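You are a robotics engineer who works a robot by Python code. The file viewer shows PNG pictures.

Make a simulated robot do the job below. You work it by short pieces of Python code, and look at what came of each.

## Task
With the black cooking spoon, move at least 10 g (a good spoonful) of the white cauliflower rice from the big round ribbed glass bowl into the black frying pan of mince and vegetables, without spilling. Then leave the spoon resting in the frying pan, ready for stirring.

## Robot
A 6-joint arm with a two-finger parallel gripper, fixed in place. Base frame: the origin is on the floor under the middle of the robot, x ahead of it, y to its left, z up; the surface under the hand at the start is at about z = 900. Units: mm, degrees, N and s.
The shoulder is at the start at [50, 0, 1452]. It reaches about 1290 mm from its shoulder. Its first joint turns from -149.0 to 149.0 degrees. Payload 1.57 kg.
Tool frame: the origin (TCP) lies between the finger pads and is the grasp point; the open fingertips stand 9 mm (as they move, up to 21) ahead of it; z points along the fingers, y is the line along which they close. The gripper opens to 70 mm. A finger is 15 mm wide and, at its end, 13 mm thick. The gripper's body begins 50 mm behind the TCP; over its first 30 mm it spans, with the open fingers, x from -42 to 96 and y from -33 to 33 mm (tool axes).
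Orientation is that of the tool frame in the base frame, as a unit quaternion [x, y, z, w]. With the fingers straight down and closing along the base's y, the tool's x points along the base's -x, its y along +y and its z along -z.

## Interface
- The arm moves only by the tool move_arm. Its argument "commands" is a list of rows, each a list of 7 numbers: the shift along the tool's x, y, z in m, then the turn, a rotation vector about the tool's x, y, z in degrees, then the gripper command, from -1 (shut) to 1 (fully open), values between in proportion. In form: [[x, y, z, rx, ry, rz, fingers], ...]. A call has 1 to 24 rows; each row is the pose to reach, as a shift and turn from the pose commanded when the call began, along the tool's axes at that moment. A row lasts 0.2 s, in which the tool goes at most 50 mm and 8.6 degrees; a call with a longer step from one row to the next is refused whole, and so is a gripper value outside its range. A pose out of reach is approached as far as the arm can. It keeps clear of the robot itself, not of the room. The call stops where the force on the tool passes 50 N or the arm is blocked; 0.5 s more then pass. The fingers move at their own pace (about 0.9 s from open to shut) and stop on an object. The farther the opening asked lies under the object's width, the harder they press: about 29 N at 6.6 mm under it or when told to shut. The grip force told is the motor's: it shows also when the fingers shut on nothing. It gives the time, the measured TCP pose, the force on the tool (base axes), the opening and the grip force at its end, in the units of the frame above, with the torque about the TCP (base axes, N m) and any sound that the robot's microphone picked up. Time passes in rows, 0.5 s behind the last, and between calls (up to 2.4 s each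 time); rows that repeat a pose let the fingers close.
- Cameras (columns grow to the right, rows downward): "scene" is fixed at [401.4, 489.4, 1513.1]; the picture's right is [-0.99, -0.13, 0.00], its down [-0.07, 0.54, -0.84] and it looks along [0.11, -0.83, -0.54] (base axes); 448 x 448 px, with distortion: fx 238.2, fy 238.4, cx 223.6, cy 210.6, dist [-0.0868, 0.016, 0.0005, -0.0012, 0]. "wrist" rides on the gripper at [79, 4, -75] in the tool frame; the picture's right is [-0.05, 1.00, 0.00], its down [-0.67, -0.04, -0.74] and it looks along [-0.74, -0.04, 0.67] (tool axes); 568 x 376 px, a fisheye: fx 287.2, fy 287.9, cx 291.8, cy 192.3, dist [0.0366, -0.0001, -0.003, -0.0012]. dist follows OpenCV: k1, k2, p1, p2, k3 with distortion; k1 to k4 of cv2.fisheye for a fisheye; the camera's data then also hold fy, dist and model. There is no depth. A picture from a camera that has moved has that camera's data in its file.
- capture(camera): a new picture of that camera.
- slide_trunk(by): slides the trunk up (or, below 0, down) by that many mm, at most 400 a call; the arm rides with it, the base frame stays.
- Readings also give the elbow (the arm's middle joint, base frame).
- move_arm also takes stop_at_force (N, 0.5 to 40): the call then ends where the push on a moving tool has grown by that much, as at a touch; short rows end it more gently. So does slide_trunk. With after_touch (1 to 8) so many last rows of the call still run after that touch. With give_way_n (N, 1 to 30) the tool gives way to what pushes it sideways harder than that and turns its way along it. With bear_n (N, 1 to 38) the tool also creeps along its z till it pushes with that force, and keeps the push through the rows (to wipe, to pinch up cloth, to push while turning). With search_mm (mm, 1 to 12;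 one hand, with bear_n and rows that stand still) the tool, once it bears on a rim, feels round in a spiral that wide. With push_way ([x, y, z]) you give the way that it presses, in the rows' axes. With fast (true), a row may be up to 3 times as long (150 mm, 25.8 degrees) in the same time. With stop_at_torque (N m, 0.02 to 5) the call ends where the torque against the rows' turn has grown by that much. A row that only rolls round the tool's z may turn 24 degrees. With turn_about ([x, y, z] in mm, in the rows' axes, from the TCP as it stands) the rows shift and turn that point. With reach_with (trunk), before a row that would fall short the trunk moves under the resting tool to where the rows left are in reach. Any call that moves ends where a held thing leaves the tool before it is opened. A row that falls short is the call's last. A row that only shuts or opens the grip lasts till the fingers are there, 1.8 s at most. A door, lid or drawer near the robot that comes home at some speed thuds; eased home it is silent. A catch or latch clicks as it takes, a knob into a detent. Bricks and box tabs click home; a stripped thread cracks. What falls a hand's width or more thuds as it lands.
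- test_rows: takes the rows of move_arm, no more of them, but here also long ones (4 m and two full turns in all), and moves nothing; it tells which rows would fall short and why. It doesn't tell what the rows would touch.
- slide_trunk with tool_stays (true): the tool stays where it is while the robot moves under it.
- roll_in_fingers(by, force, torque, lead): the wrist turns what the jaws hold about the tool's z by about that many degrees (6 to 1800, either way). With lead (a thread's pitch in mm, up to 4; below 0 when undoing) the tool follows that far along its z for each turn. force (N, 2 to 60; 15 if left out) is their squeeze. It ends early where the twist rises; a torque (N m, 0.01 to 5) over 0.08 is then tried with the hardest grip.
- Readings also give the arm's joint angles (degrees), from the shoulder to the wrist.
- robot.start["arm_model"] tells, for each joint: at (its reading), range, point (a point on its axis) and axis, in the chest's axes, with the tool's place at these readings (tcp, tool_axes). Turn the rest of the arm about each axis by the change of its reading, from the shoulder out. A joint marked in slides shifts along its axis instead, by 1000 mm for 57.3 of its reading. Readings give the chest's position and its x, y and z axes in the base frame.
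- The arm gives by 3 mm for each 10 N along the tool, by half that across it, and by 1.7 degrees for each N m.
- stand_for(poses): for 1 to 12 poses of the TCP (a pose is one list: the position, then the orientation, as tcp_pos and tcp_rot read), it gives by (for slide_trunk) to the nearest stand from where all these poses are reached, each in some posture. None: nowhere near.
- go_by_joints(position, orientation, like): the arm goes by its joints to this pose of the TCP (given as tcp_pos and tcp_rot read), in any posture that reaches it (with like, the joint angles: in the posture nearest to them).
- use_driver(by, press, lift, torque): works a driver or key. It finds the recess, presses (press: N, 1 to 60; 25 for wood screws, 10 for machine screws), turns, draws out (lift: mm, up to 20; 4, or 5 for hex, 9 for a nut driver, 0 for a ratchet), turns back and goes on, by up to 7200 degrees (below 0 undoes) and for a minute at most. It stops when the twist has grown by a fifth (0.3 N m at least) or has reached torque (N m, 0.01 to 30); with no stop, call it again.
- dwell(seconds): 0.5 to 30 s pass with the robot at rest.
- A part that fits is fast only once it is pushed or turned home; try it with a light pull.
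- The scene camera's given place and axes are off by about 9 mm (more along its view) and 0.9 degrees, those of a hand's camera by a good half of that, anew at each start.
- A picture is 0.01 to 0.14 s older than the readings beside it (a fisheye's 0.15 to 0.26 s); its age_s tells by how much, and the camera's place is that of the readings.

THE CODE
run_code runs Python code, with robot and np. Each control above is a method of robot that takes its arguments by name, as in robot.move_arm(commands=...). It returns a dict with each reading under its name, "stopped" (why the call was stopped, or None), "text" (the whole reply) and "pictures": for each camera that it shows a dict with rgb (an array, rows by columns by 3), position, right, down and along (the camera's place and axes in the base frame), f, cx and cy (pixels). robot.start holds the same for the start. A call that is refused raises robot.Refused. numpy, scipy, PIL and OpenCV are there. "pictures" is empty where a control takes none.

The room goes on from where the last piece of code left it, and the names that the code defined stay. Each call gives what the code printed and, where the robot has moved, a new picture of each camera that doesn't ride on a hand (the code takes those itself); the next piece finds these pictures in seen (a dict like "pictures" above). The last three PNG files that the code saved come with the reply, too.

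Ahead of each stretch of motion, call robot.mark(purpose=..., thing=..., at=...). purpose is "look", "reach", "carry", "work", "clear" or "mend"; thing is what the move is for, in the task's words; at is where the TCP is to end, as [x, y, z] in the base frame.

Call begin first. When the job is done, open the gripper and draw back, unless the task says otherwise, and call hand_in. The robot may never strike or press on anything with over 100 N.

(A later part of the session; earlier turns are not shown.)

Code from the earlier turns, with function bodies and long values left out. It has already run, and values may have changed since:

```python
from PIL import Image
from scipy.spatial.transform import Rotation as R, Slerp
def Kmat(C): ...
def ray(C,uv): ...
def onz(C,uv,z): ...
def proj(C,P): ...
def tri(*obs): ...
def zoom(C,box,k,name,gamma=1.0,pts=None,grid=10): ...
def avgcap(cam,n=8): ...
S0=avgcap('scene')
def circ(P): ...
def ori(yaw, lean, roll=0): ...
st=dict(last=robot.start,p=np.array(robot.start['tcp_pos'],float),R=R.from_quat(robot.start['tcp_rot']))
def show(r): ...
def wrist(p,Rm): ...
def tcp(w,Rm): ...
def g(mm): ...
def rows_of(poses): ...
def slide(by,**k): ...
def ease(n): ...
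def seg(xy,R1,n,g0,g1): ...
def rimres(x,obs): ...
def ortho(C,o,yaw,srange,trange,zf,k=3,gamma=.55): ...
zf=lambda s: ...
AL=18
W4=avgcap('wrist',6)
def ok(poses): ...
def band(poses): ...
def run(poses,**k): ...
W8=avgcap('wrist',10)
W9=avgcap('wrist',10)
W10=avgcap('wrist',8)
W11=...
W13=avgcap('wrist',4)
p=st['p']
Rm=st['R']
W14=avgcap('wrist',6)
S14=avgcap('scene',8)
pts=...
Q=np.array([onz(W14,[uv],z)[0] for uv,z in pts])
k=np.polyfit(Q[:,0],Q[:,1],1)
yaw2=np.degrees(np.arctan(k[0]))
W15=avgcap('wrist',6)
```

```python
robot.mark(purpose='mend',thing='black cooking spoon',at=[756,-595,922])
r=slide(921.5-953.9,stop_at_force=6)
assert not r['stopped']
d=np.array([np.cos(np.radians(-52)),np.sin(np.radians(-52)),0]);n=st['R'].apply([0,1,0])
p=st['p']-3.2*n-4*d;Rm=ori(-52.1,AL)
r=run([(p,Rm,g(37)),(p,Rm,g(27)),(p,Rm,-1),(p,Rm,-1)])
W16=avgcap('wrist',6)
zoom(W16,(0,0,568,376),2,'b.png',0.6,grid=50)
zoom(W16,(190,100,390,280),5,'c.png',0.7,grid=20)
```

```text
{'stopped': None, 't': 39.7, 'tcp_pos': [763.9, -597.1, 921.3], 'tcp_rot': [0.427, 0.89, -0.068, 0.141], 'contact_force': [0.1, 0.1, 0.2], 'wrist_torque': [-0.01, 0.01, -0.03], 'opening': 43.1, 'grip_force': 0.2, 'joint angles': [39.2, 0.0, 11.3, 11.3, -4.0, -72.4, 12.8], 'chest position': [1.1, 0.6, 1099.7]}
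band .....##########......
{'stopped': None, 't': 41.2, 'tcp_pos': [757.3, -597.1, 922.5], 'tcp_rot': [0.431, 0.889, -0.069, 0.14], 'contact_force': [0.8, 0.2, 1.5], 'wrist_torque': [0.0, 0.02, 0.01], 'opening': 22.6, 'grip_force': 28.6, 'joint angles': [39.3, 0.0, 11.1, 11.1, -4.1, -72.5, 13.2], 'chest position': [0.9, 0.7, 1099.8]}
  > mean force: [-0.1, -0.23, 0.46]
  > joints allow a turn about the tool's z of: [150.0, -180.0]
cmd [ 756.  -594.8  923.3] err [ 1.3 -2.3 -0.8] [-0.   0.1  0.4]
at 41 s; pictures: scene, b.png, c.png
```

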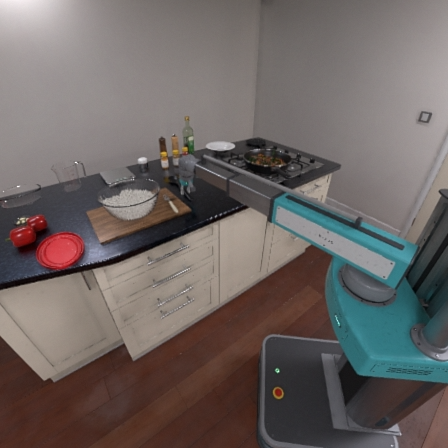

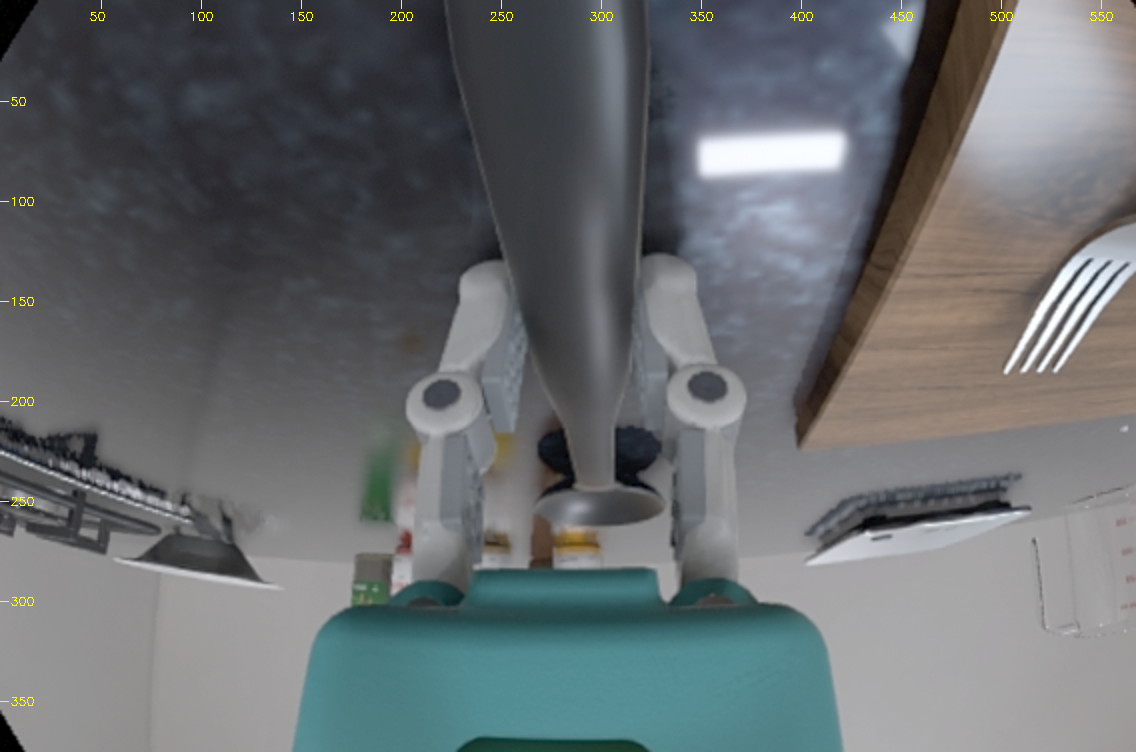

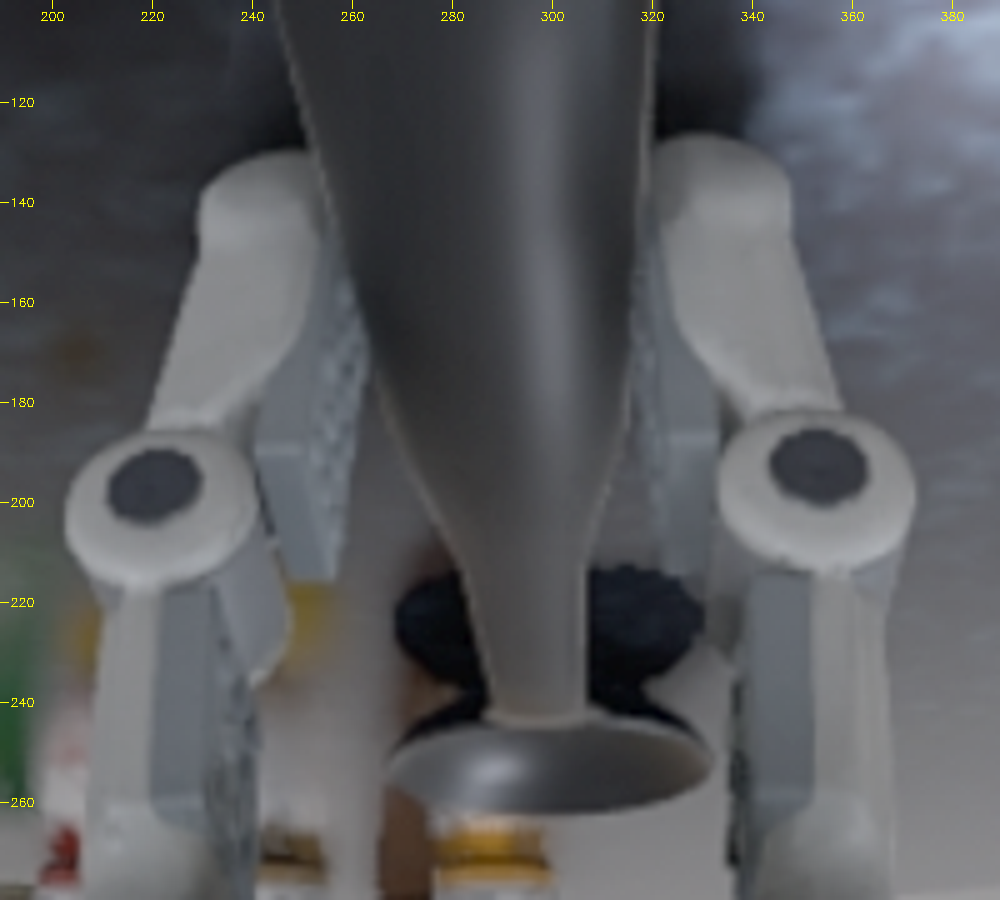

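```python
from scipy.ndimage import gaussian_filter as gf, map_coordinates
BC=np.array([943,-364.5])
def samp(C,Pp):
    q=proj(C,Pp.reshape(-1,3));gr=C['rgb'].astype(float).mean(2)
    return map_coordinates(gr,[q[:,1],q[:,0]],order=1,cval=0).reshape(Pp.shape[:2])
def sweep(pairs,c,half,zs,win=9):
    xs=np.arange(-half,half+1,1.);X,Y=np.meshgrid(c[0]+xs,c[1]+xs);sc=[]
    for z in zs:
        Pp=np.stack([X,Y,np.full_like(X,z)],-1);tot=0
        for A,B in pairs:
            a=samp(A,Pp);b=samp(B,Pp);a=np.clip(gf(a,.8)-gf(a,4),-12,12);b=np.clip(gf(b,.8)-gf(b,4),-12,12)
            tot=tot+gf(a*b,win)/np.sqrt(gf(a*a,win)*gf(b*b,win)+1e-6)
        sc.append(tot/len(pairs))
    sc=np.array(sc);return xs,zs[sc.argmax(0)],sc.max(0)
def table(xs,Z,Sc,thr=.45,step=20):
    print('dy\\dx',' '.join('%5d'%x for x in xs[::step]))
    for j in range(len(xs)-1,-1,-step): print('%5d'%xs[j],' '.join(('%5d'%Z[j,i] if Sc[j,i]>thr else '    .') for i in range(0,len(xs),step)))
for prs in ([(W8,W9)],[(W9,W10)],[(W8,W10)]):
    table(*sweep(prs,BC,120,np.arange(940,1025,1.5)),thr=.4)
# outer profile of the bowl from silhouettes: for each height, the closest any silhouette ray comes to the axis
sil=[(W14,[(510,8),(485,35),(472,70),(467,115),(474,150),(492,180),(516,210)]),(W11,[(565,181),(520,195),(480,222),(452,255),(437,295),(431,335),(429,362)]),(W13,[(480,3),(460,35),(447,75),(444,105),(453,135),(472,165),(494,196)])]
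for z in range(915,1025,10):
    print(z,[round(min(np.linalg.norm(onz(C,uv,z)[:,:2]-BC,axis=1))) for C,uv in sil])
```

```text
dy\dx  -120  -100   -80   -60   -40   -20     0    20    40    60    80   100   120
  120     .     .     .     .   994   979   994   992   991  1001  1009  1013  1012
  100     .     .     .     .   980   977   991   989   985  1004  1000  1009  1009
   80     .     .   947   940   971   976   979   991   988   985   982   994   998
   60  1019   995     .     .   971   965   974   985   982   979   974   976   992
   40  1013  1006     .     .   964   961   968   980   979   976   974   971   983
   20  1012  1000   983   973   967   965   967   979   979   979   976   976   973
    0  1004   997   970   973   971   970   968   967   982   979   976   973   971
  -20  1006   998   979   970   970   968   967   967   976   979   977   973   970
  -40  1010  1003   989   976   968   965   967   964   958     .     .  1024  1021
  -60  1016  1007   991   976     .     .   965     .     .     .     .  1024  1024
  -80  1018     .     .     .     .     .     .     .     .     .     .  1024  1024
 -100     .     .     .     .  1022  1015     .     .     .     .     .     .  1015
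 -120     .     .     .     .  1016     .  1006     .     .   940     .     .   988
dy\dx  -120  -100   -80   -60   -40   -20     0    20    40    60    80   100   120
  120     .     .     .     .     .   970     .   976     .     .     .     .  1015
  100     .     .     .     .     .     .     .     .     .  1018  1024  1019  1016
   80     .     .     .     .     .     .     .     .     .  1007  1022  1021  1021
   60     .     .     .     .   986   992     .     .     .   992  1006  1021  1024
   40     .     .     .     .   977   983   995     .     .   988   998  1001   950
   20     .     .     .     .     .   983   994   992     .     .   991   997  1012
    0     .     .     .     .     .   982   983   995     .     .   986   988   988
  -20     .     .     .     .   982   979   980   994     .     .   980   982   988
  -40  1018     .     .     .     .   977   979     .     .     .     .     .   950
  -60  1019  1012   995   983   979   947   940     .     .     .     .     .   946
  -80  1018     .     .     .     .     .     .     .     .     .     .     .     .
 -100     .     .     .     .   958     .     .     .     .     .     .     .     .
 -120   997   997   992   986   983     .   976     .     .     .     .     .   983
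dy\dx  -120  -100   -80   -60   -40   -20     0    20    40    60    80   100   120
  120     .     .     .     .   968   968     .   979  1015  1019  1018  1015  1012
  100     .     .     .     .     .     .     .     .     .   994  1021  1019  1015
   80     .     .     .     .     .     .  1001     .     .   994  1006  1024  1021
   60     .     .     .     .     .   986     .     .     .   977   988  1010  1024
   40   949     .     .     .     .   979   989   979     .   983   986   995   958
   20     .     .     .     .     .   977   991   989   995     .   986   988   994
    0     .     .     .     .     .     .   977   991     .     .   979   982   985
  -20     .     .     .     .   979   976   976   986     .     .   976   977   986
  -40  1016  1015     .     .   973     .   976   985     .     .   973   974   998
  -60  1021  1013  1003   979   965   976   976   976   979   979   979   997  1010
  -80  1024  1021  1010     .     .     .     .     .   976   977   986  1024  1010
 -100     .  1021     .     .     .     .     .     .   977  1024  1024  1024  1024
 -120   964     .     .     .     .  1018     .  1000   980  1024  1024  1024     .
915 [71, 75, 65]
925 [91, 88, 84]
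935 [113, 100, 104]
945 [105, 111, 102]
955 [135, 110, 116]
965 [185, 118, 142]
975 [149, 135, 127]
985 [170, 127, 123]
995 [352, 126, 162]
1005 [263, 150, 223]
1015 [158, 130, 292]
at 41 s; pictures: none, as the robot has not moved
```

```python
# spoon model: (forward,left,up) from the TCP with the spoon level
R0=ori(0,AL)
def T(v): return R0.inv().apply(np.array(v,float))
S_T=97.;HC=T([275-S_T+2,1,-8.5]);TIP=T([275-S_T+2+45,1,-8.5])
head=[[180+45*q*np.cos(a),1+31*q*np.sin(a),-8.5-15*(1-q*q)] for q in (0,.4,.6,.8,.9,1) for a in np.linspace(0,2*np.pi,24,endpoint=False)]
hand=[[s-S_T,t,np.interp(s,[0,10,100,140,190,230],[-21,-23.5,-16.5,-12,-7,-11])] for s in np.arange(0,231,3) for t in (-6,0,6)]
SP=np.vstack([T(head),T(hand)]);FG=np.array([[x,y,z] for x in (-7.5,0,7.5) for y in (-25,-12,12,25) for z in (20,10,0,-10)],float)
prof=np.array([[0,918],[60,919],[80,926],[91,935],[99,945],[105,955],[111,965],[119,985],[131,1023],[133,1027],[138,1027],[139,1022],[124,985],[110,955]],float)
def dens(p): return np.vstack([np.linspace(a,b,25) for a,b in zip(p[:-1],p[1:])])
BP=dens(prof)
def clear(p,Rm,c=BC,PR=BP):
    o=[]
    for A in (T(head),T(hand),FG):
        X=p+Rm.apply(A);q=np.c_[np.linalg.norm(X[:,:2]-c,axis=1),X[:,2]]
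        o.append(round(float(np.linalg.norm(q[:,None]-PR[None],axis=2).min())))
    return o
def pose(xy,yaw,th,roll=0,pt=None,wz=None):
    pt=TIP if pt is None else pt
    Rm=R.from_euler('z',yaw,degrees=True)*R.from_euler('y',th,degrees=True)*R.from_euler('x',roll,degrees=True)*R0
    wz=wrist(st['p'],st['R'])[2] if wz is None else wz
    p=tcp([0,0,wz],Rm);p[:2]=np.array(xy)-Rm.apply(pt)[:2]
    return (p,Rm,-1)
def report(P,c=BC,PR=BP):
    q=st['p']
    for p,Rm,_ in P: print('tcp',p,'tip',p+Rm.apply(TIP),'headz %.0f'%(p+Rm.apply(HC))[2],'clear',clear(p,Rm,c,PR),'step %.0f'%np.linalg.norm(p-q));q=p
def sm(t): t=np.clip(t,0,1);return t*t*(3-2*t)
YS=-28.;DS=np.array([np.cos(np.radians(YS)),np.sin(np.radians(YS))])
end=pose(BC+5*DS,YS,9,wz=1250)
robot.mark(purpose='carry',thing='black cooking spoon',at=end[0].round().tolist())
r=slide(1249.5-1099.5)
W17=avgcap('wrist',6);zoom(W17,(0,0,568,376),2,'a.png',0.7,grid=50)
t0=(st['p']+st['R'].apply(TIP))[:2]
P=[pose(t0+(BC+5*DS-t0)*s,-52.1+(YS+52.1)*s,9*sm((t-.55)/.45)) for t in np.arange(1,16)/15 for s in [sm(t)]]
report(P)
```

```text
{'stopped': None, 't': 43.2, 'tcp_pos': [758.5, -594.7, 1073.8], 'tcp_rot': [0.432, 0.889, -0.068, 0.139], 'contact_force': [-0.5, 0.2, 0.7], 'wrist_torque': [0.02, 0.04, 0.0], 'opening': 22.6, 'grip_force': 28.6, 'joint angles': [39.3, 0.0, 11.1, 11.1, -4.1, -72.5, 13.2], 'chest position': [-1.5, 0.0, 1250.6]}
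tcp [ 755.8 -590.4 1074.1] tip [ 895.7 -766.6 1065.6] headz 1066 clear [203, 145, 133] step 4
tcp [ 755.  -578.  1074.1] tip [ 897.6 -752.1 1065.6] headz 1066 clear [189, 139, 124] step 12
tcp [ 753.9 -559.  1074.1] tip [ 900.5 -729.7 1065.6] headz 1066 clear [169, 129, 111] step 19
tcp [ 752.6 -534.5 1074.1] tip [ 904.2 -700.8 1065.6] headz 1066 clear [142, 115, 96] step 24
tcp [ 751.2 -506.  1074.1] tip [ 908.6 -666.8 1065.6] headz 1066 clear [112, 98, 80] step 29
tcp [ 749.9 -474.8 1074.1] tip [ 913.5 -629.2 1065.6] headz 1066 clear [80, 78, 64] step 31
tcp [ 748.8 -441.9 1074.1] tip [ 918.6 -589.5 1065.6] headz 1066 clear [50, 58, 52] step 33
tcp [ 748.  -408.7 1074.1] tip [ 923.8 -549.1 1065.6] headz 1066 clear [30, 39, 46] step 33
tcp [ 747.5 -376.4 1073.8] tip [ 929.  -509.4 1064.1] headz 1064 clear [23, 35, 44] step 32
tcp [ 747.5 -346.2 1072.7] tip [ 933.8 -471.8 1058.3] headz 1059 clear [30, 34, 46] step 30
tcp [ 748.1 -319.2 1071.1] tip [ 938.2 -437.9 1049.8] headz 1052 clear [44, 31, 51] step 27
tcp [ 749.1 -296.5 1069.6] tip [ 942.  -409.  1040.6] headz 1045 clear [55, 27, 58] step 23
tcp [ 750.3 -279.1 1068.4] tip [ 944.9 -386.5 1032.1] headz 1038 clear [55, 23, 65] step 17
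tcp [ 751.4 -267.9 1067.6] tip [ 946.7 -372.  1026.1] headz 1033 clear [51, 20, 69] step 11
tcp [ 751.9 -264.  1067.3] tip [ 947.4 -366.8 1023.7] headz 1031 clear [49, 19, 71] step 4
at 43 s; pictures: scene, a.png
```

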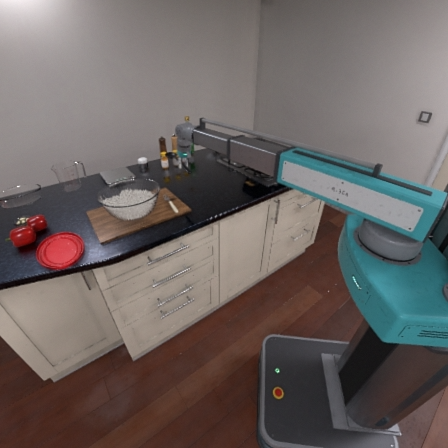

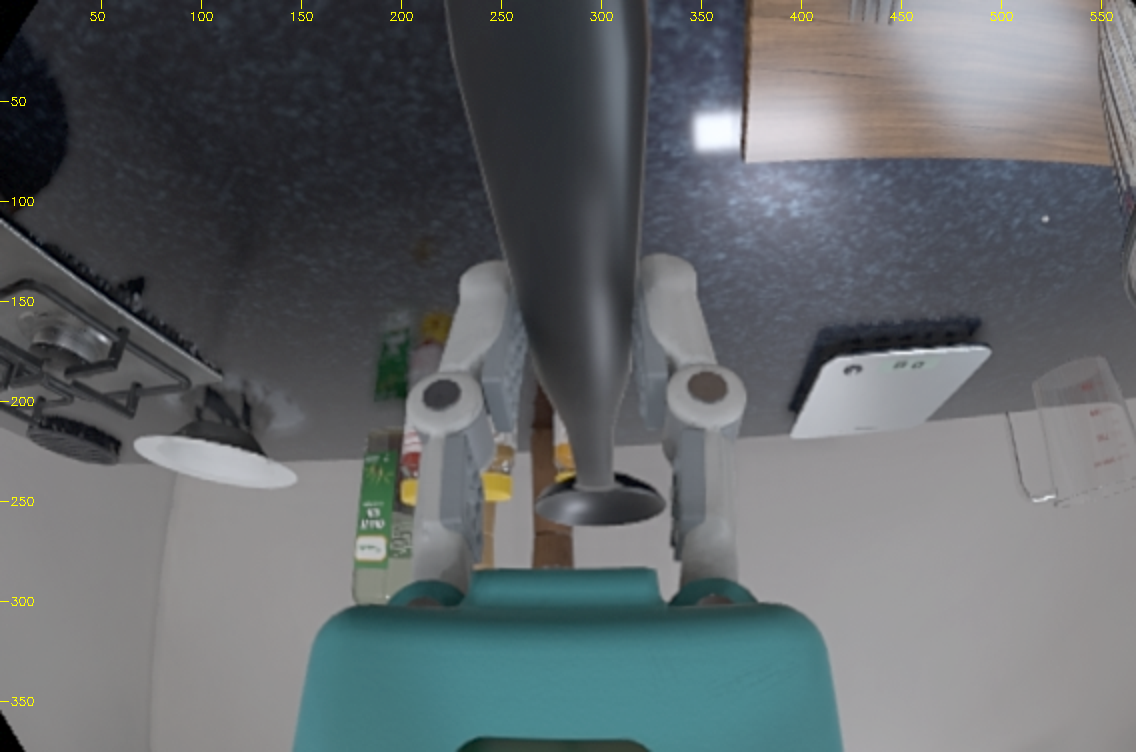

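```python
r=run(P)
W18=avgcap('wrist',8);zoom(W18,(0,0,568,376),2,'a.png',0.8,grid=50)
a=np.linspace(0,2*np.pi,60)
zoom(W18,(120,110,470,310),4,'b.png',0.8,grid=50,pts=proj(W18,np.c_[BC[0]+135.4*np.cos(a),BC[1]+135.4*np.sin(a),0*a+1024]))
S18=avgcap('scene',8);zoom(S18,(85,130,205,230),10,'c.png',0.7)
```

```text
band ........#####........
{'stopped': None, 't': 46.8, 'tcp_pos': [753.6, -263.7, 1065.5], 'tcp_rot': [0.242, 0.967, -0.018, 0.075], 'contact_force': [-0.4, -0.3, -0.2], 'wrist_torque': [0.01, 0.06, -0.02], 'opening': 22.6, 'grip_force': 28.9, 'joint angles': [20.3, 0.0, 6.9, 6.9, -1.1, -81.2, 7.8], 'chest position': [0.2, 0.6, 1249.6]}
  > joints allow a turn about the tool's z of: [160.0, -180.0]
cmd [ 751.9 -264.  1067.3] err [ 1.7  0.3 -1.8] [ 0.1  0.1 -0.1]
at 47 s; pictures: scene, a.png, b.png, c.png
```

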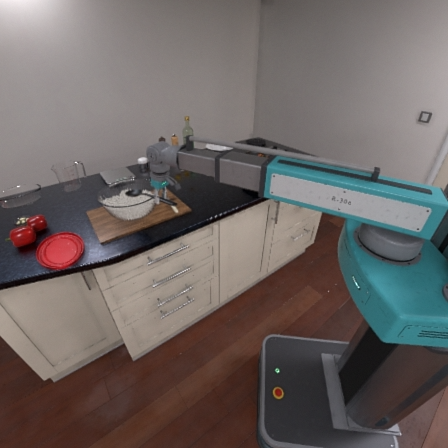

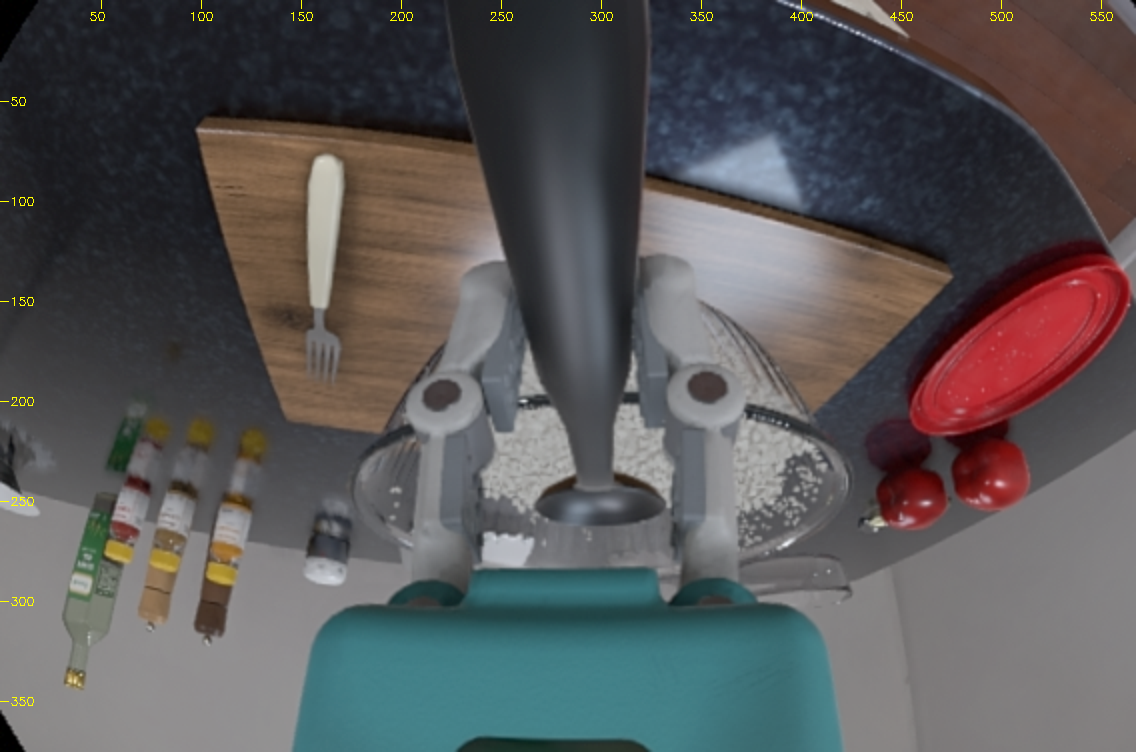

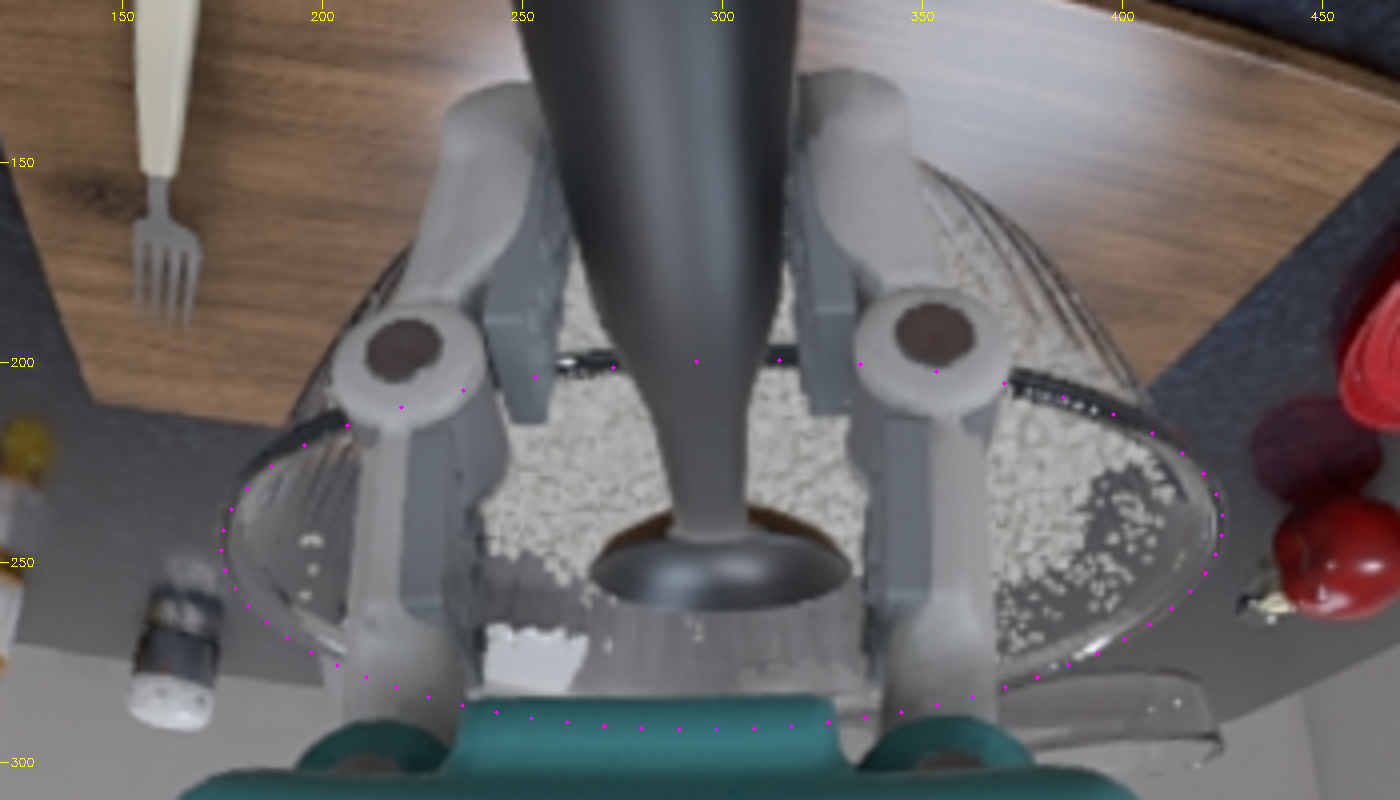

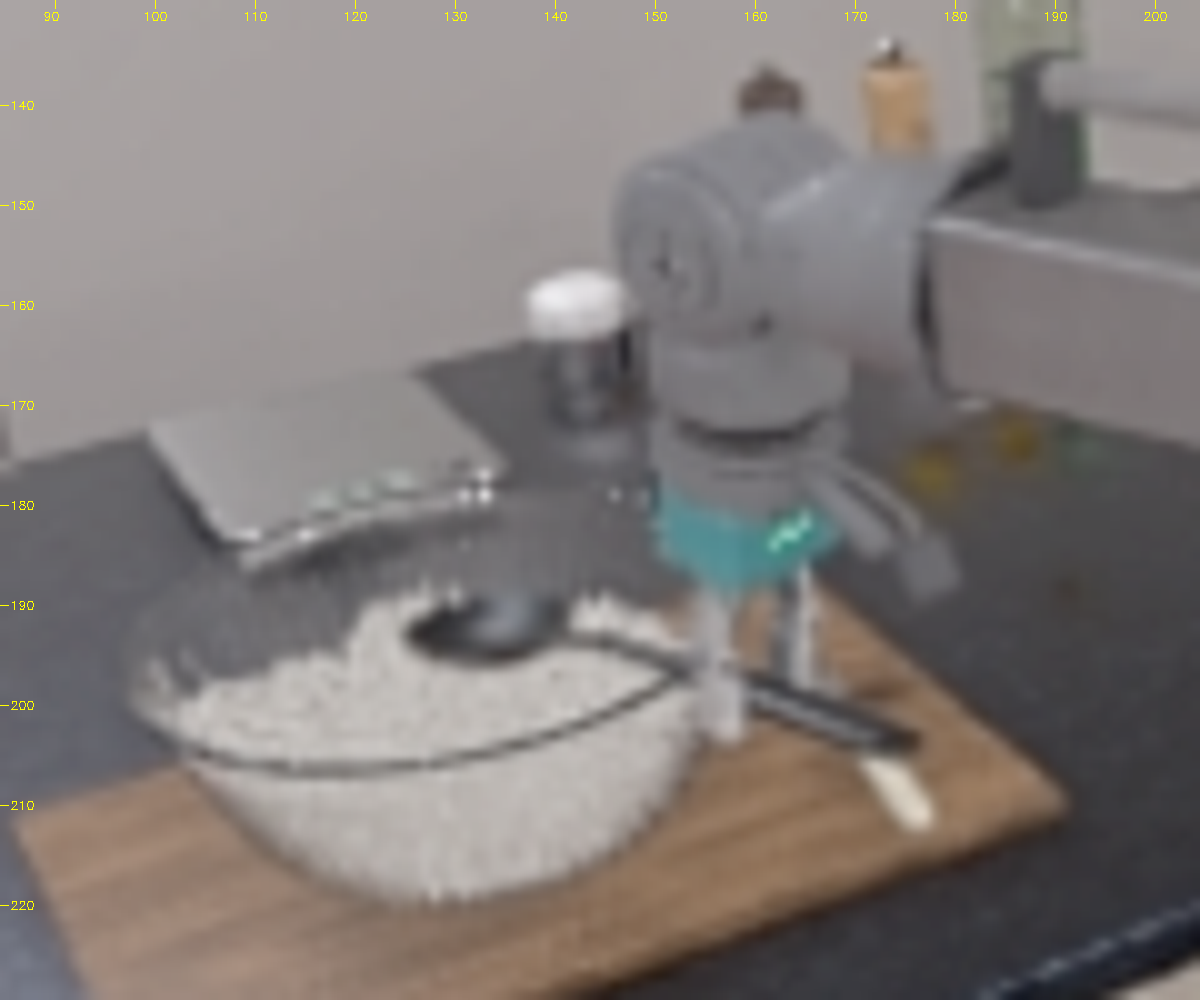

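```python
from scipy.interpolate import PchipInterpolator as PC
for z in (975,985,995): print(z,np.linalg.norm(onz(W18,[(245,249),(262,255),(335,256),(385,248)],z)[:,:2]-BC,axis=1))
def centred(poses):
    n=len(poses);idx=sorted(set(np.linspace(0,n-1,min(n,6)).round().astype(int)));dzs=np.arange(-6,6.1,.4);c=[]
    for i in idx:
        p,Rm,gr=poses[i]
        d=(p-st['p']);ex=np.array([0,0,0.]) if np.linalg.norm(d[:2])>40 else np.array([-30,30,0.])
        m=np.array([ok([(p+ex+[0,0,dz],Rm,gr)]) for dz in dzs]);assert m.any();c.append(dzs[m].mean())
    print('centres',np.round(c,1))
    dz=np.interp(np.arange(n),idx,c)
    return [(p+[0,0,d],Rm,gr) for (p,Rm,gr),d in zip(poses,dz)]
def run(poses,**k):
    Q=centred(poses);dz=band(Q)
    r=robot.move_arm(commands=rows_of([(p+[0,0,dz],Rm,gr) for p,Rm,gr in Q]),**k);st['last']=r
    r['bad']=bool(r['stopped']) or 'out of reach' in r['text']
    if r['bad']: st['p']=np.array(r['tcp_pos'],float);st['R']=R.from_quat(r['tcp_rot'])
    else: st['p']=np.array(poses[-1][0],float);st['R']=poses[-1][1]
    show(r);print('cmd',st['p'],'err',np.array(r['tcp_pos'])-st['p'],(R.from_quat(r['tcp_rot'])*st['R'].inv()).as_rotvec(degrees=True));return r
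def keypath(keys,n):
    k=np.array(keys,float);return PC(k[:,0],k[:,1:])(np.arange(1,n+1)/n*k[-1,0])
P=[pose(BC+x*DS,YS,th) for x,th in keypath([(0,5,9),(3,16,15),(6,28,20),(10,48,27),(14,68,31.5),(16,77,32.5)],16)]
report(P)
```

```text
975 [109.3 115.7 124.8 155.4]
985 [ 89.4  91.3  98.9 134.7]
995 [ 73.1  68.7  74.3 116.6]
tcp [ 756.6 -266.5 1066.4] tip [ 950.6 -368.5 1014.7] headz 1023 clear [52, 16, 66] step 5
tcp [ 761.5 -269.2 1065.7] tip [ 953.8 -370.2 1006.4] headz 1017 clear [54, 13, 61] step 6
tcp [ 766.7 -271.9 1065.3] tip [ 957.1 -372.   998.8] headz 1010 clear [57, 11, 56] step 6
tcp [ 771.9 -274.7 1065.1] tip [ 960.5 -373.8  992.2] headz 1005 clear [60, 10, 51] step 6
tcp [ 777.3 -277.5 1065. ] tip [ 964.  -375.7  986.1] headz 1000 clear [64, 9, 46] step 6
tcp [ 783.1 -280.6 1065.1] tip [ 967.7 -377.6  980.2] headz 996 clear [59, 9, 40] step 7
tcp [ 789.7 -284.1 1065.4] tip [ 971.8 -379.8  974. ] headz 991 clear [54, 10, 34] step 7
tcp [ 796.9 -287.9 1065.9] tip [ 976.3 -382.2  967.8] headz 986 clear [48, 11, 28] step 8
tcp [ 804.3 -291.9 1066.6] tip [ 980.9 -384.6  962.2] headz 982 clear [43, 13, 24] step 8
tcp [ 811.3 -295.6 1067.3] tip [ 985.4 -387.   957.6] headz 978 clear [38, 16, 21] step 8
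tcp [ 818.1 -299.2 1068.1] tip [ 989.8 -389.4  953.7] headz 975 clear [35, 18, 20] step 8
tcp [ 824.8 -302.8 1068.8] tip [ 994.3 -391.8  950.3] headz 973 clear [30, 22, 21] step 8
tcp [ 831.3 -306.2 1069.6] tip [ 998.8 -394.2  947.4] headz 970 clear [26, 25, 23] step 7
tcp [ 837.1 -309.3 1070.2] tip [1003.  -396.4  945.4] headz 969 clear [22, 28, 25] step 7
tcp [ 842.3 -312.1 1070.6] tip [1007.1 -398.6  943.9] headz 968 clear [19, 31, 26] step 6
tcp [ 847.  -314.6 1071. ] tip [1011.  -400.6  942.9] headz 967 clear [15, 34, 28] step 5
at 47 s; pictures: none, as the robot has not moved
```

```python
P=[pose(BC+x*DS,YS,th) for x,th in keypath([(0,5,9),(3,16,15),(6,28,20.5),(10,46,29),(14,66,34.3),(16,76,35)],14)]
report(P[-4:])
robot.mark(purpose='work',thing='white cauliflower rice',at=P[-1][0].round().tolist())
r=run(P,stop_at_force=4)
W19=avgcap('wrist',6);zoom(W19,(120,110,470,310),4,'b.png',0.8,grid=50)
S19=avgcap('scene',8);zoom(S19,(85,130,205,230),10,'c.png',0.7)
```

```text
tcp [ 831.9 -306.5 1071.4] tip [ 994.9 -392.1  941.7] headz 966 clear [22, 26, 24] step 91
tcp [ 839.3 -310.5 1072.4] tip [1000.  -394.8  939.1] headz 964 clear [17, 31, 27] step 8
tcp [ 845.6 -313.8 1072.9] tip [1005.1 -397.5  937.8] headz 963 clear [14, 35, 30] step 7
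tcp [ 851.2 -316.8 1073.2] tip [1010.1 -400.2  937.1] headz 963 clear [11, 38, 32] step 6
Traceback (most recent call last):
  File "code27", line 5, in <module>
    r=run(P,stop_at_force=4)
  File "code26", line 14, in run
    Q=centred(poses);dz=band(Q)
  File "code26", line 9, in centred
    m=np.array([ok([(p+ex+[0,0,dz],Rm,gr)]) for dz in dzs]);assert m.any();c.append(dzs[m].mean())
                                                                   ~~~~~^^
AssertionError
at 47 s; pictures: scene
```

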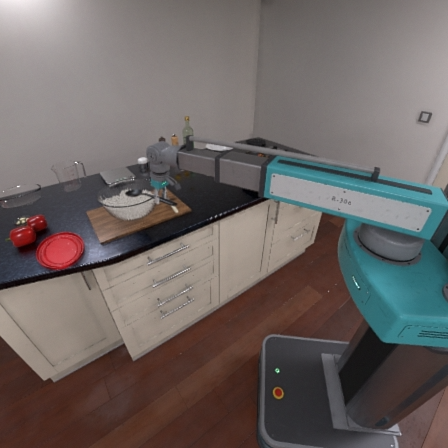

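```python
def centred(poses):
    n=len(poses);idx=sorted(set(np.linspace(0,n-1,min(n,5)).round().astype(int)))
    if len(idx)>1: idx=idx[1:]
    dzs=np.arange(-6,6.1,.4);c=[]
    for j,i in enumerate(idx):
        m=[]
        for dz in dzs:
            o=np.interp(np.arange(i+1),idx[:j+1],c+[dz])
            m.append(ok([(p+[0,0,d],Rm,gr) for (p,Rm,gr),d in zip(poses,o)]))
        m=np.array(m);assert m.any();c.append(dzs[m].mean())
    print('centres',np.round(c,1))
    dz=np.interp(np.arange(n),idx,c)
    return [(p+[0,0,d],Rm,gr) for (p,Rm,gr),d in zip(poses,dz)]
robot.mark(purpose='work',thing='white cauliflower rice',at=P[-1][0].round().tolist())
r=run(P,stop_at_force=4)
W19=avgcap('wrist',6);zoom(W19,(120,110,470,310),4,'b.png',0.8,grid=50)
S19=avgcap('scene',8);zoom(S19,(85,130,205,230),10,'c.png',0.7)
```

```text
centres [-1.   0.2  0.  -1.2]
band .......########......
{'stopped': None, 't': 51.8, 'tcp_pos': [854.1, -316.7, 1071.4], 'tcp_rot': [0.239, 0.96, 0.036, -0.142], 'contact_force': [-0.4, 0.7, 1.1], 'wrist_torque': [-0.03, -0.07, -0.03], 'opening': 22.6, 'grip_force': 29.1, 'joint angles': [21.9, 0.0, 12.5, 12.5, 1.9, -106.7, 6.3], 'chest position': [-0.4, -0.1, 1249.8]}
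  > joints allow a turn about the tool's z of: [0.0, 0.0]
cmd [ 851.2 -316.8 1073.2] err [ 2.9  0.1 -1.8] [-0.  -0.2  0. ]
at 52 s; pictures: scene, b.png, c.png
```

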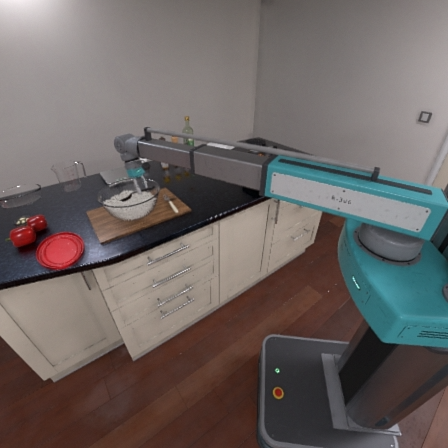

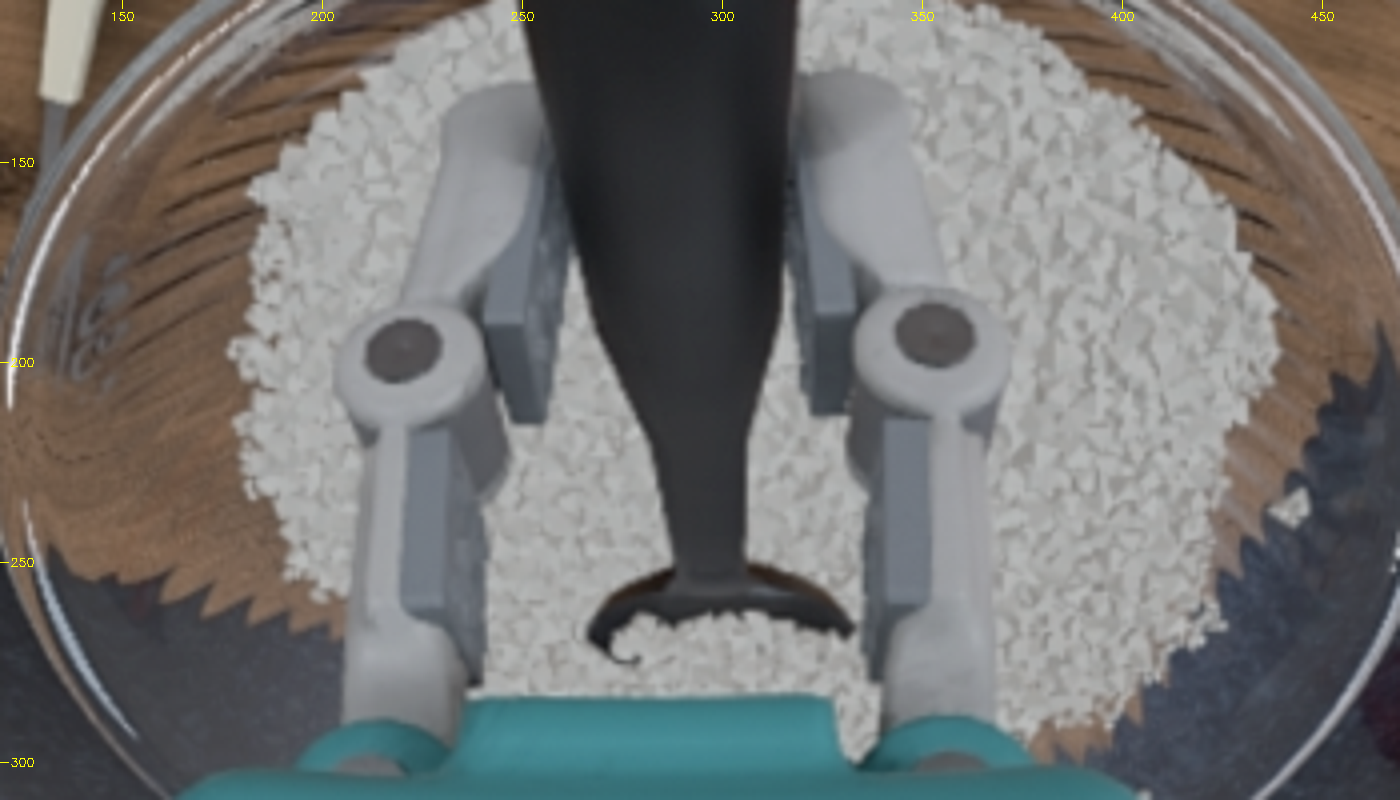

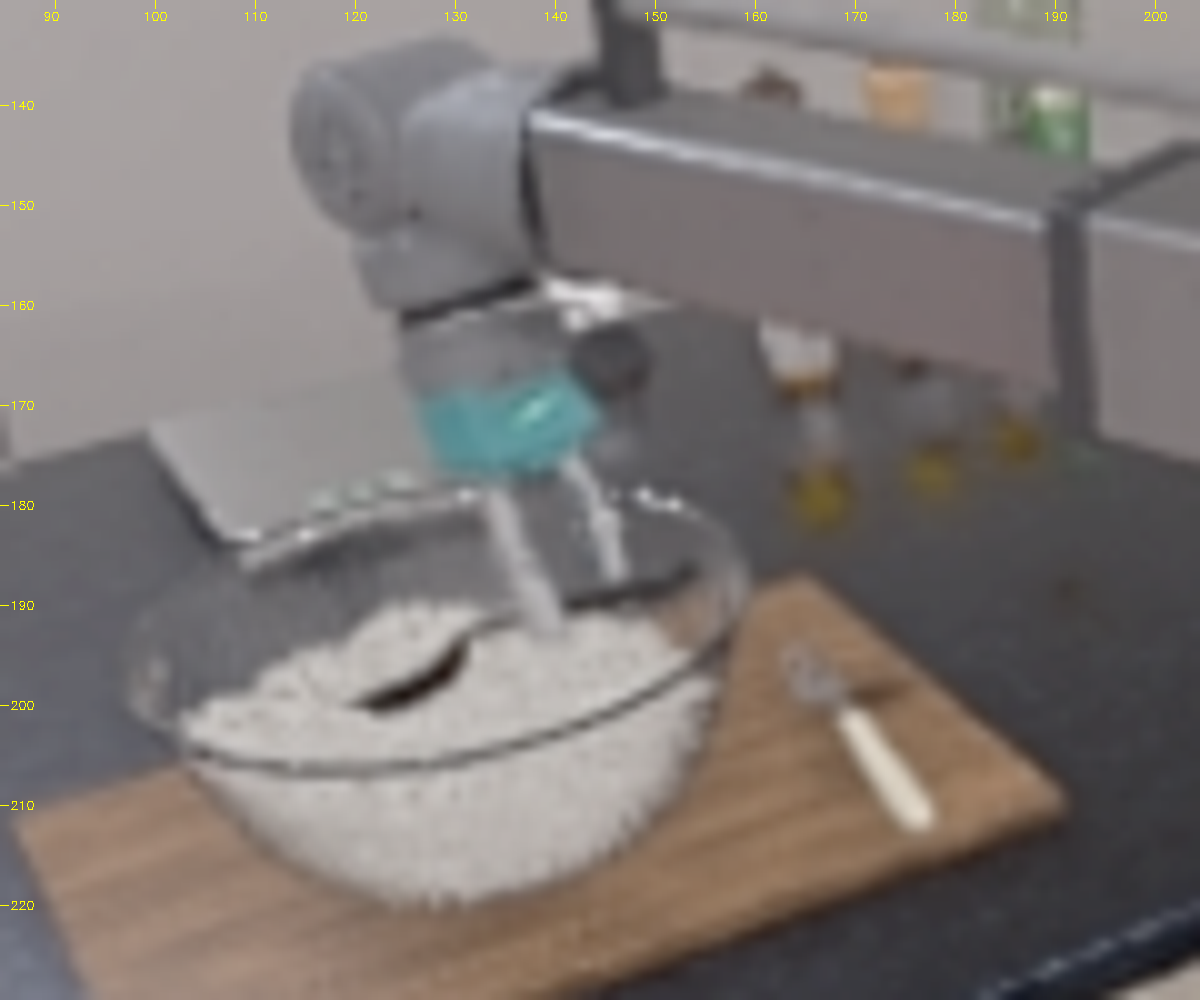

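```python
def setslip(deg):
    global R0,HC,TIP
    R0=ori(0,AL-deg);HC=T([180,1,-8.5]);TIP=T([225,1,-8.5])
def now():
    M=(st['R']*R0.inv()).as_euler('ZYX',degrees=True);t=st['p']+st['R'].apply(TIP);return t,M
setslip(4.9);t,M=now();x0=(t[:2]-BC)@DS;print(t,M,x0)
P=[pose(BC+x*DS,YS,th) for x,th in keypath([(0,x0,M[1]),(5,x0+9,24),(9,x0+11,16),(13,x0+2,7),(18,x0-12,0)],18)]
report(P)
robot.mark(purpose='work',thing='white cauliflower rice',at=P[-1][0].round().tolist())
r=run(P)
W20=avgcap('wrist',6);zoom(W20,(170,170,430,310),5,'b.png',0.8,grid=20)
S20=avgcap('scene',10);zoom(S20,(85,150,185,230),12,'c.png',0.8)
```

```text
[1019.8 -405.3  953. ] [-28.   30.1   0. ] 86.96241810628882
tcp [ 851.7 -317.1 1072.3] tip [1021.9 -406.5  955.1] headz 977 clear [13, 37, 32] step 1
tcp [ 851.7 -317.1 1071.4] tip [1023.9 -407.5  957.8] headz 979 clear [13, 36, 31] step 1
tcp [ 851.2 -316.8 1070.4] tip [1025.5 -408.4  961.1] headz 981 clear [13, 35, 30] step 1
tcp [ 850.3 -316.3 1069.4] tip [1026.8 -409.1  964.9] headz 984 clear [14, 33, 28] step 1
tcp [ 848.8 -315.6 1068.4] tip [1027.7 -409.6  969.1] headz 987 clear [15, 31, 26] step 2
tcp [ 846.9 -314.6 1067.4] tip [1028.4 -409.9  974.2] headz 991 clear [17, 29, 25] step 2
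tcp [ 844.8 -313.4 1066.5] tip [1029.  -410.2  980.5] headz 996 clear [18, 27, 23] step 3
tcp [ 842.4 -312.2 1065.7] tip [1029.3 -410.4  987.6] headz 1002 clear [21, 26, 21] step 3
tcp [ 840.1 -310.9 1065.3] tip [1029.5 -410.5  995.1] headz 1007 clear [23, 24, 20] step 3
tcp [ 837.  -309.3 1065. ] tip [1028.7 -410.  1003.4] headz 1014 clear [27, 23, 18] step 4
tcp [ 832.8 -307.  1065.1] tip [1026.6 -409.  1012.6] headz 1021 clear [32, 22, 18] step 5
tcp [ 828.5 -304.8 1065.5] tip [1024.  -407.6 1022. ] headz 1029 clear [37, 22, 18] step 5
tcp [ 824.8 -302.8 1066.1] tip [1021.5 -406.3 1030.2] headz 1036 clear [42, 22, 18] step 4
tcp [ 821.7 -301.1 1066.7] tip [1019.3 -405.1 1037.5] headz 1042 clear [47, 23, 19] step 4
tcp [ 818.7 -299.5 1067.5] tip [1016.9 -403.8 1044.4] headz 1047 clear [52, 24, 21] step 3
tcp [ 815.8 -298.  1068.3] tip [1014.5 -402.5 1050.8] headz 1053 clear [57, 25, 22] step 3
tcp [ 812.9 -296.5 1069.1] tip [1011.9 -401.1 1056.5] headz 1057 clear [62, 26, 23] step 3
tcp [ 810.1 -294.9 1069.9] tip [1009.2 -399.7 1061.4] headz 1061 clear [67, 27, 25] step 3
centres [1.8 1.2 0.  0. ]
band ......#########......
{'stopped': None, 't': 56.6, 'tcp_pos': [811.4, -296.9, 1067.7], 'tcp_rot': [0.24, 0.964, -0.024, 0.111], 'contact_force': [-0.1, 1.2, -0.9], 'wrist_torque': [0.03, 0.06, -0.03], 'opening': 22.6, 'grip_force': 28.8, 'joint angles': [21.0, 0.0, 8.4, 8.4, -1.3, -77.1, 7.1], 'chest position': [0.0, -0.3, 1249.9]}
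  > joints allow a turn about the tool's z of: [160.0, -180.0]
cmd [ 810.1 -294.9 1069.9] err [ 1.3 -2.  -2.2] [ 0.4 -0.1  0.1]
at 57 s; pictures: scene, b.png, c.png
```

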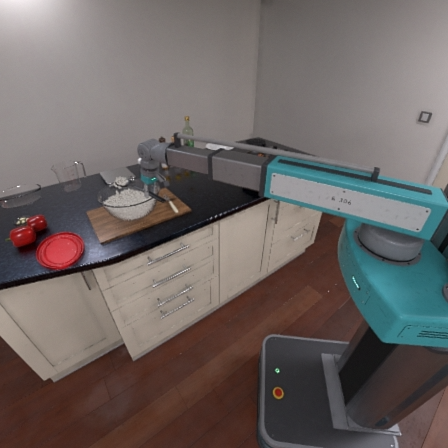

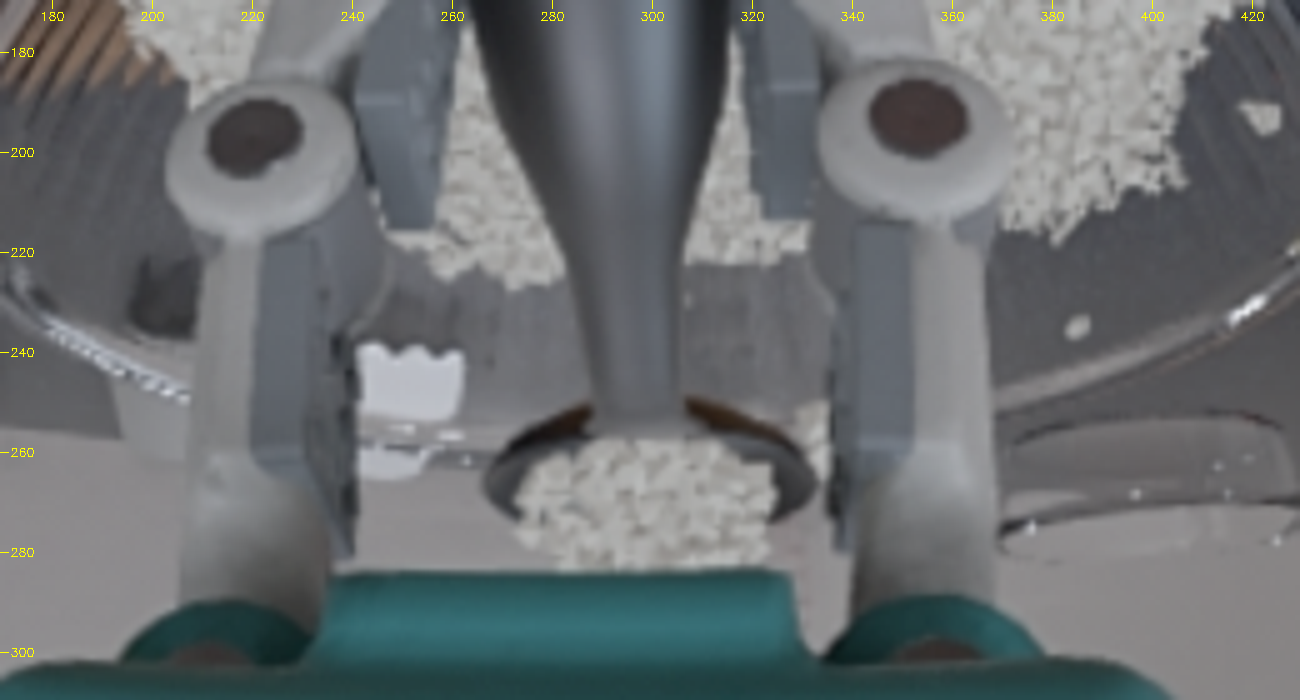

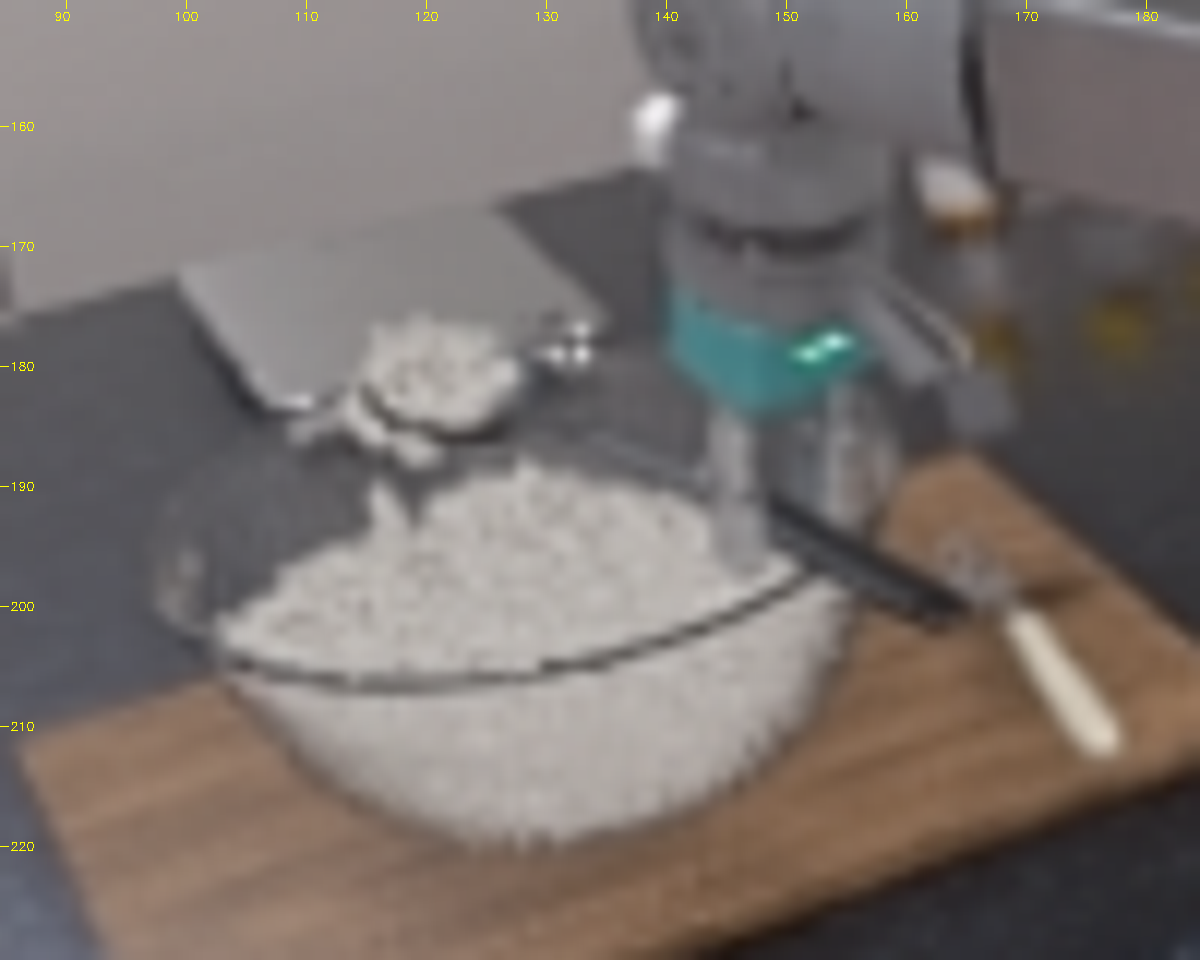

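```python
W21=avgcap('wrist',10);zoom(W21,(0,0,568,376),2,'a.png',0.8,grid=50);zoom(W21,(235,205,365,295),10,'b.png',0.8,grid=10)
S21=avgcap('scene',16)
p=np.array(st['last']['tcp_pos']);Rm=R.from_quat(st['last']['tcp_rot'])
setslip(3.8)
zoom(S21,(92,165,152,210),20,'c.png',0.9,pts=proj(S21,p+Rm.apply(T(head[-24:]))))
for uvw,uvs in (((333,256),(114,184)),((333,256),(118,186)),((385,235),(117,191))): print(tri((W21,uvw),(S21,uvs)))
```

```text
(array([1003.7, -362.9, 1045.3]), [7.5, 7.5])
(array([ 977.2, -350.3, 1048.9]), [2.7, 2.7])
(array([ 947.8, -292.8, 1053.1]), [6.2, 6.2])
at 57 s; pictures: a.png, b.png, c.png
```

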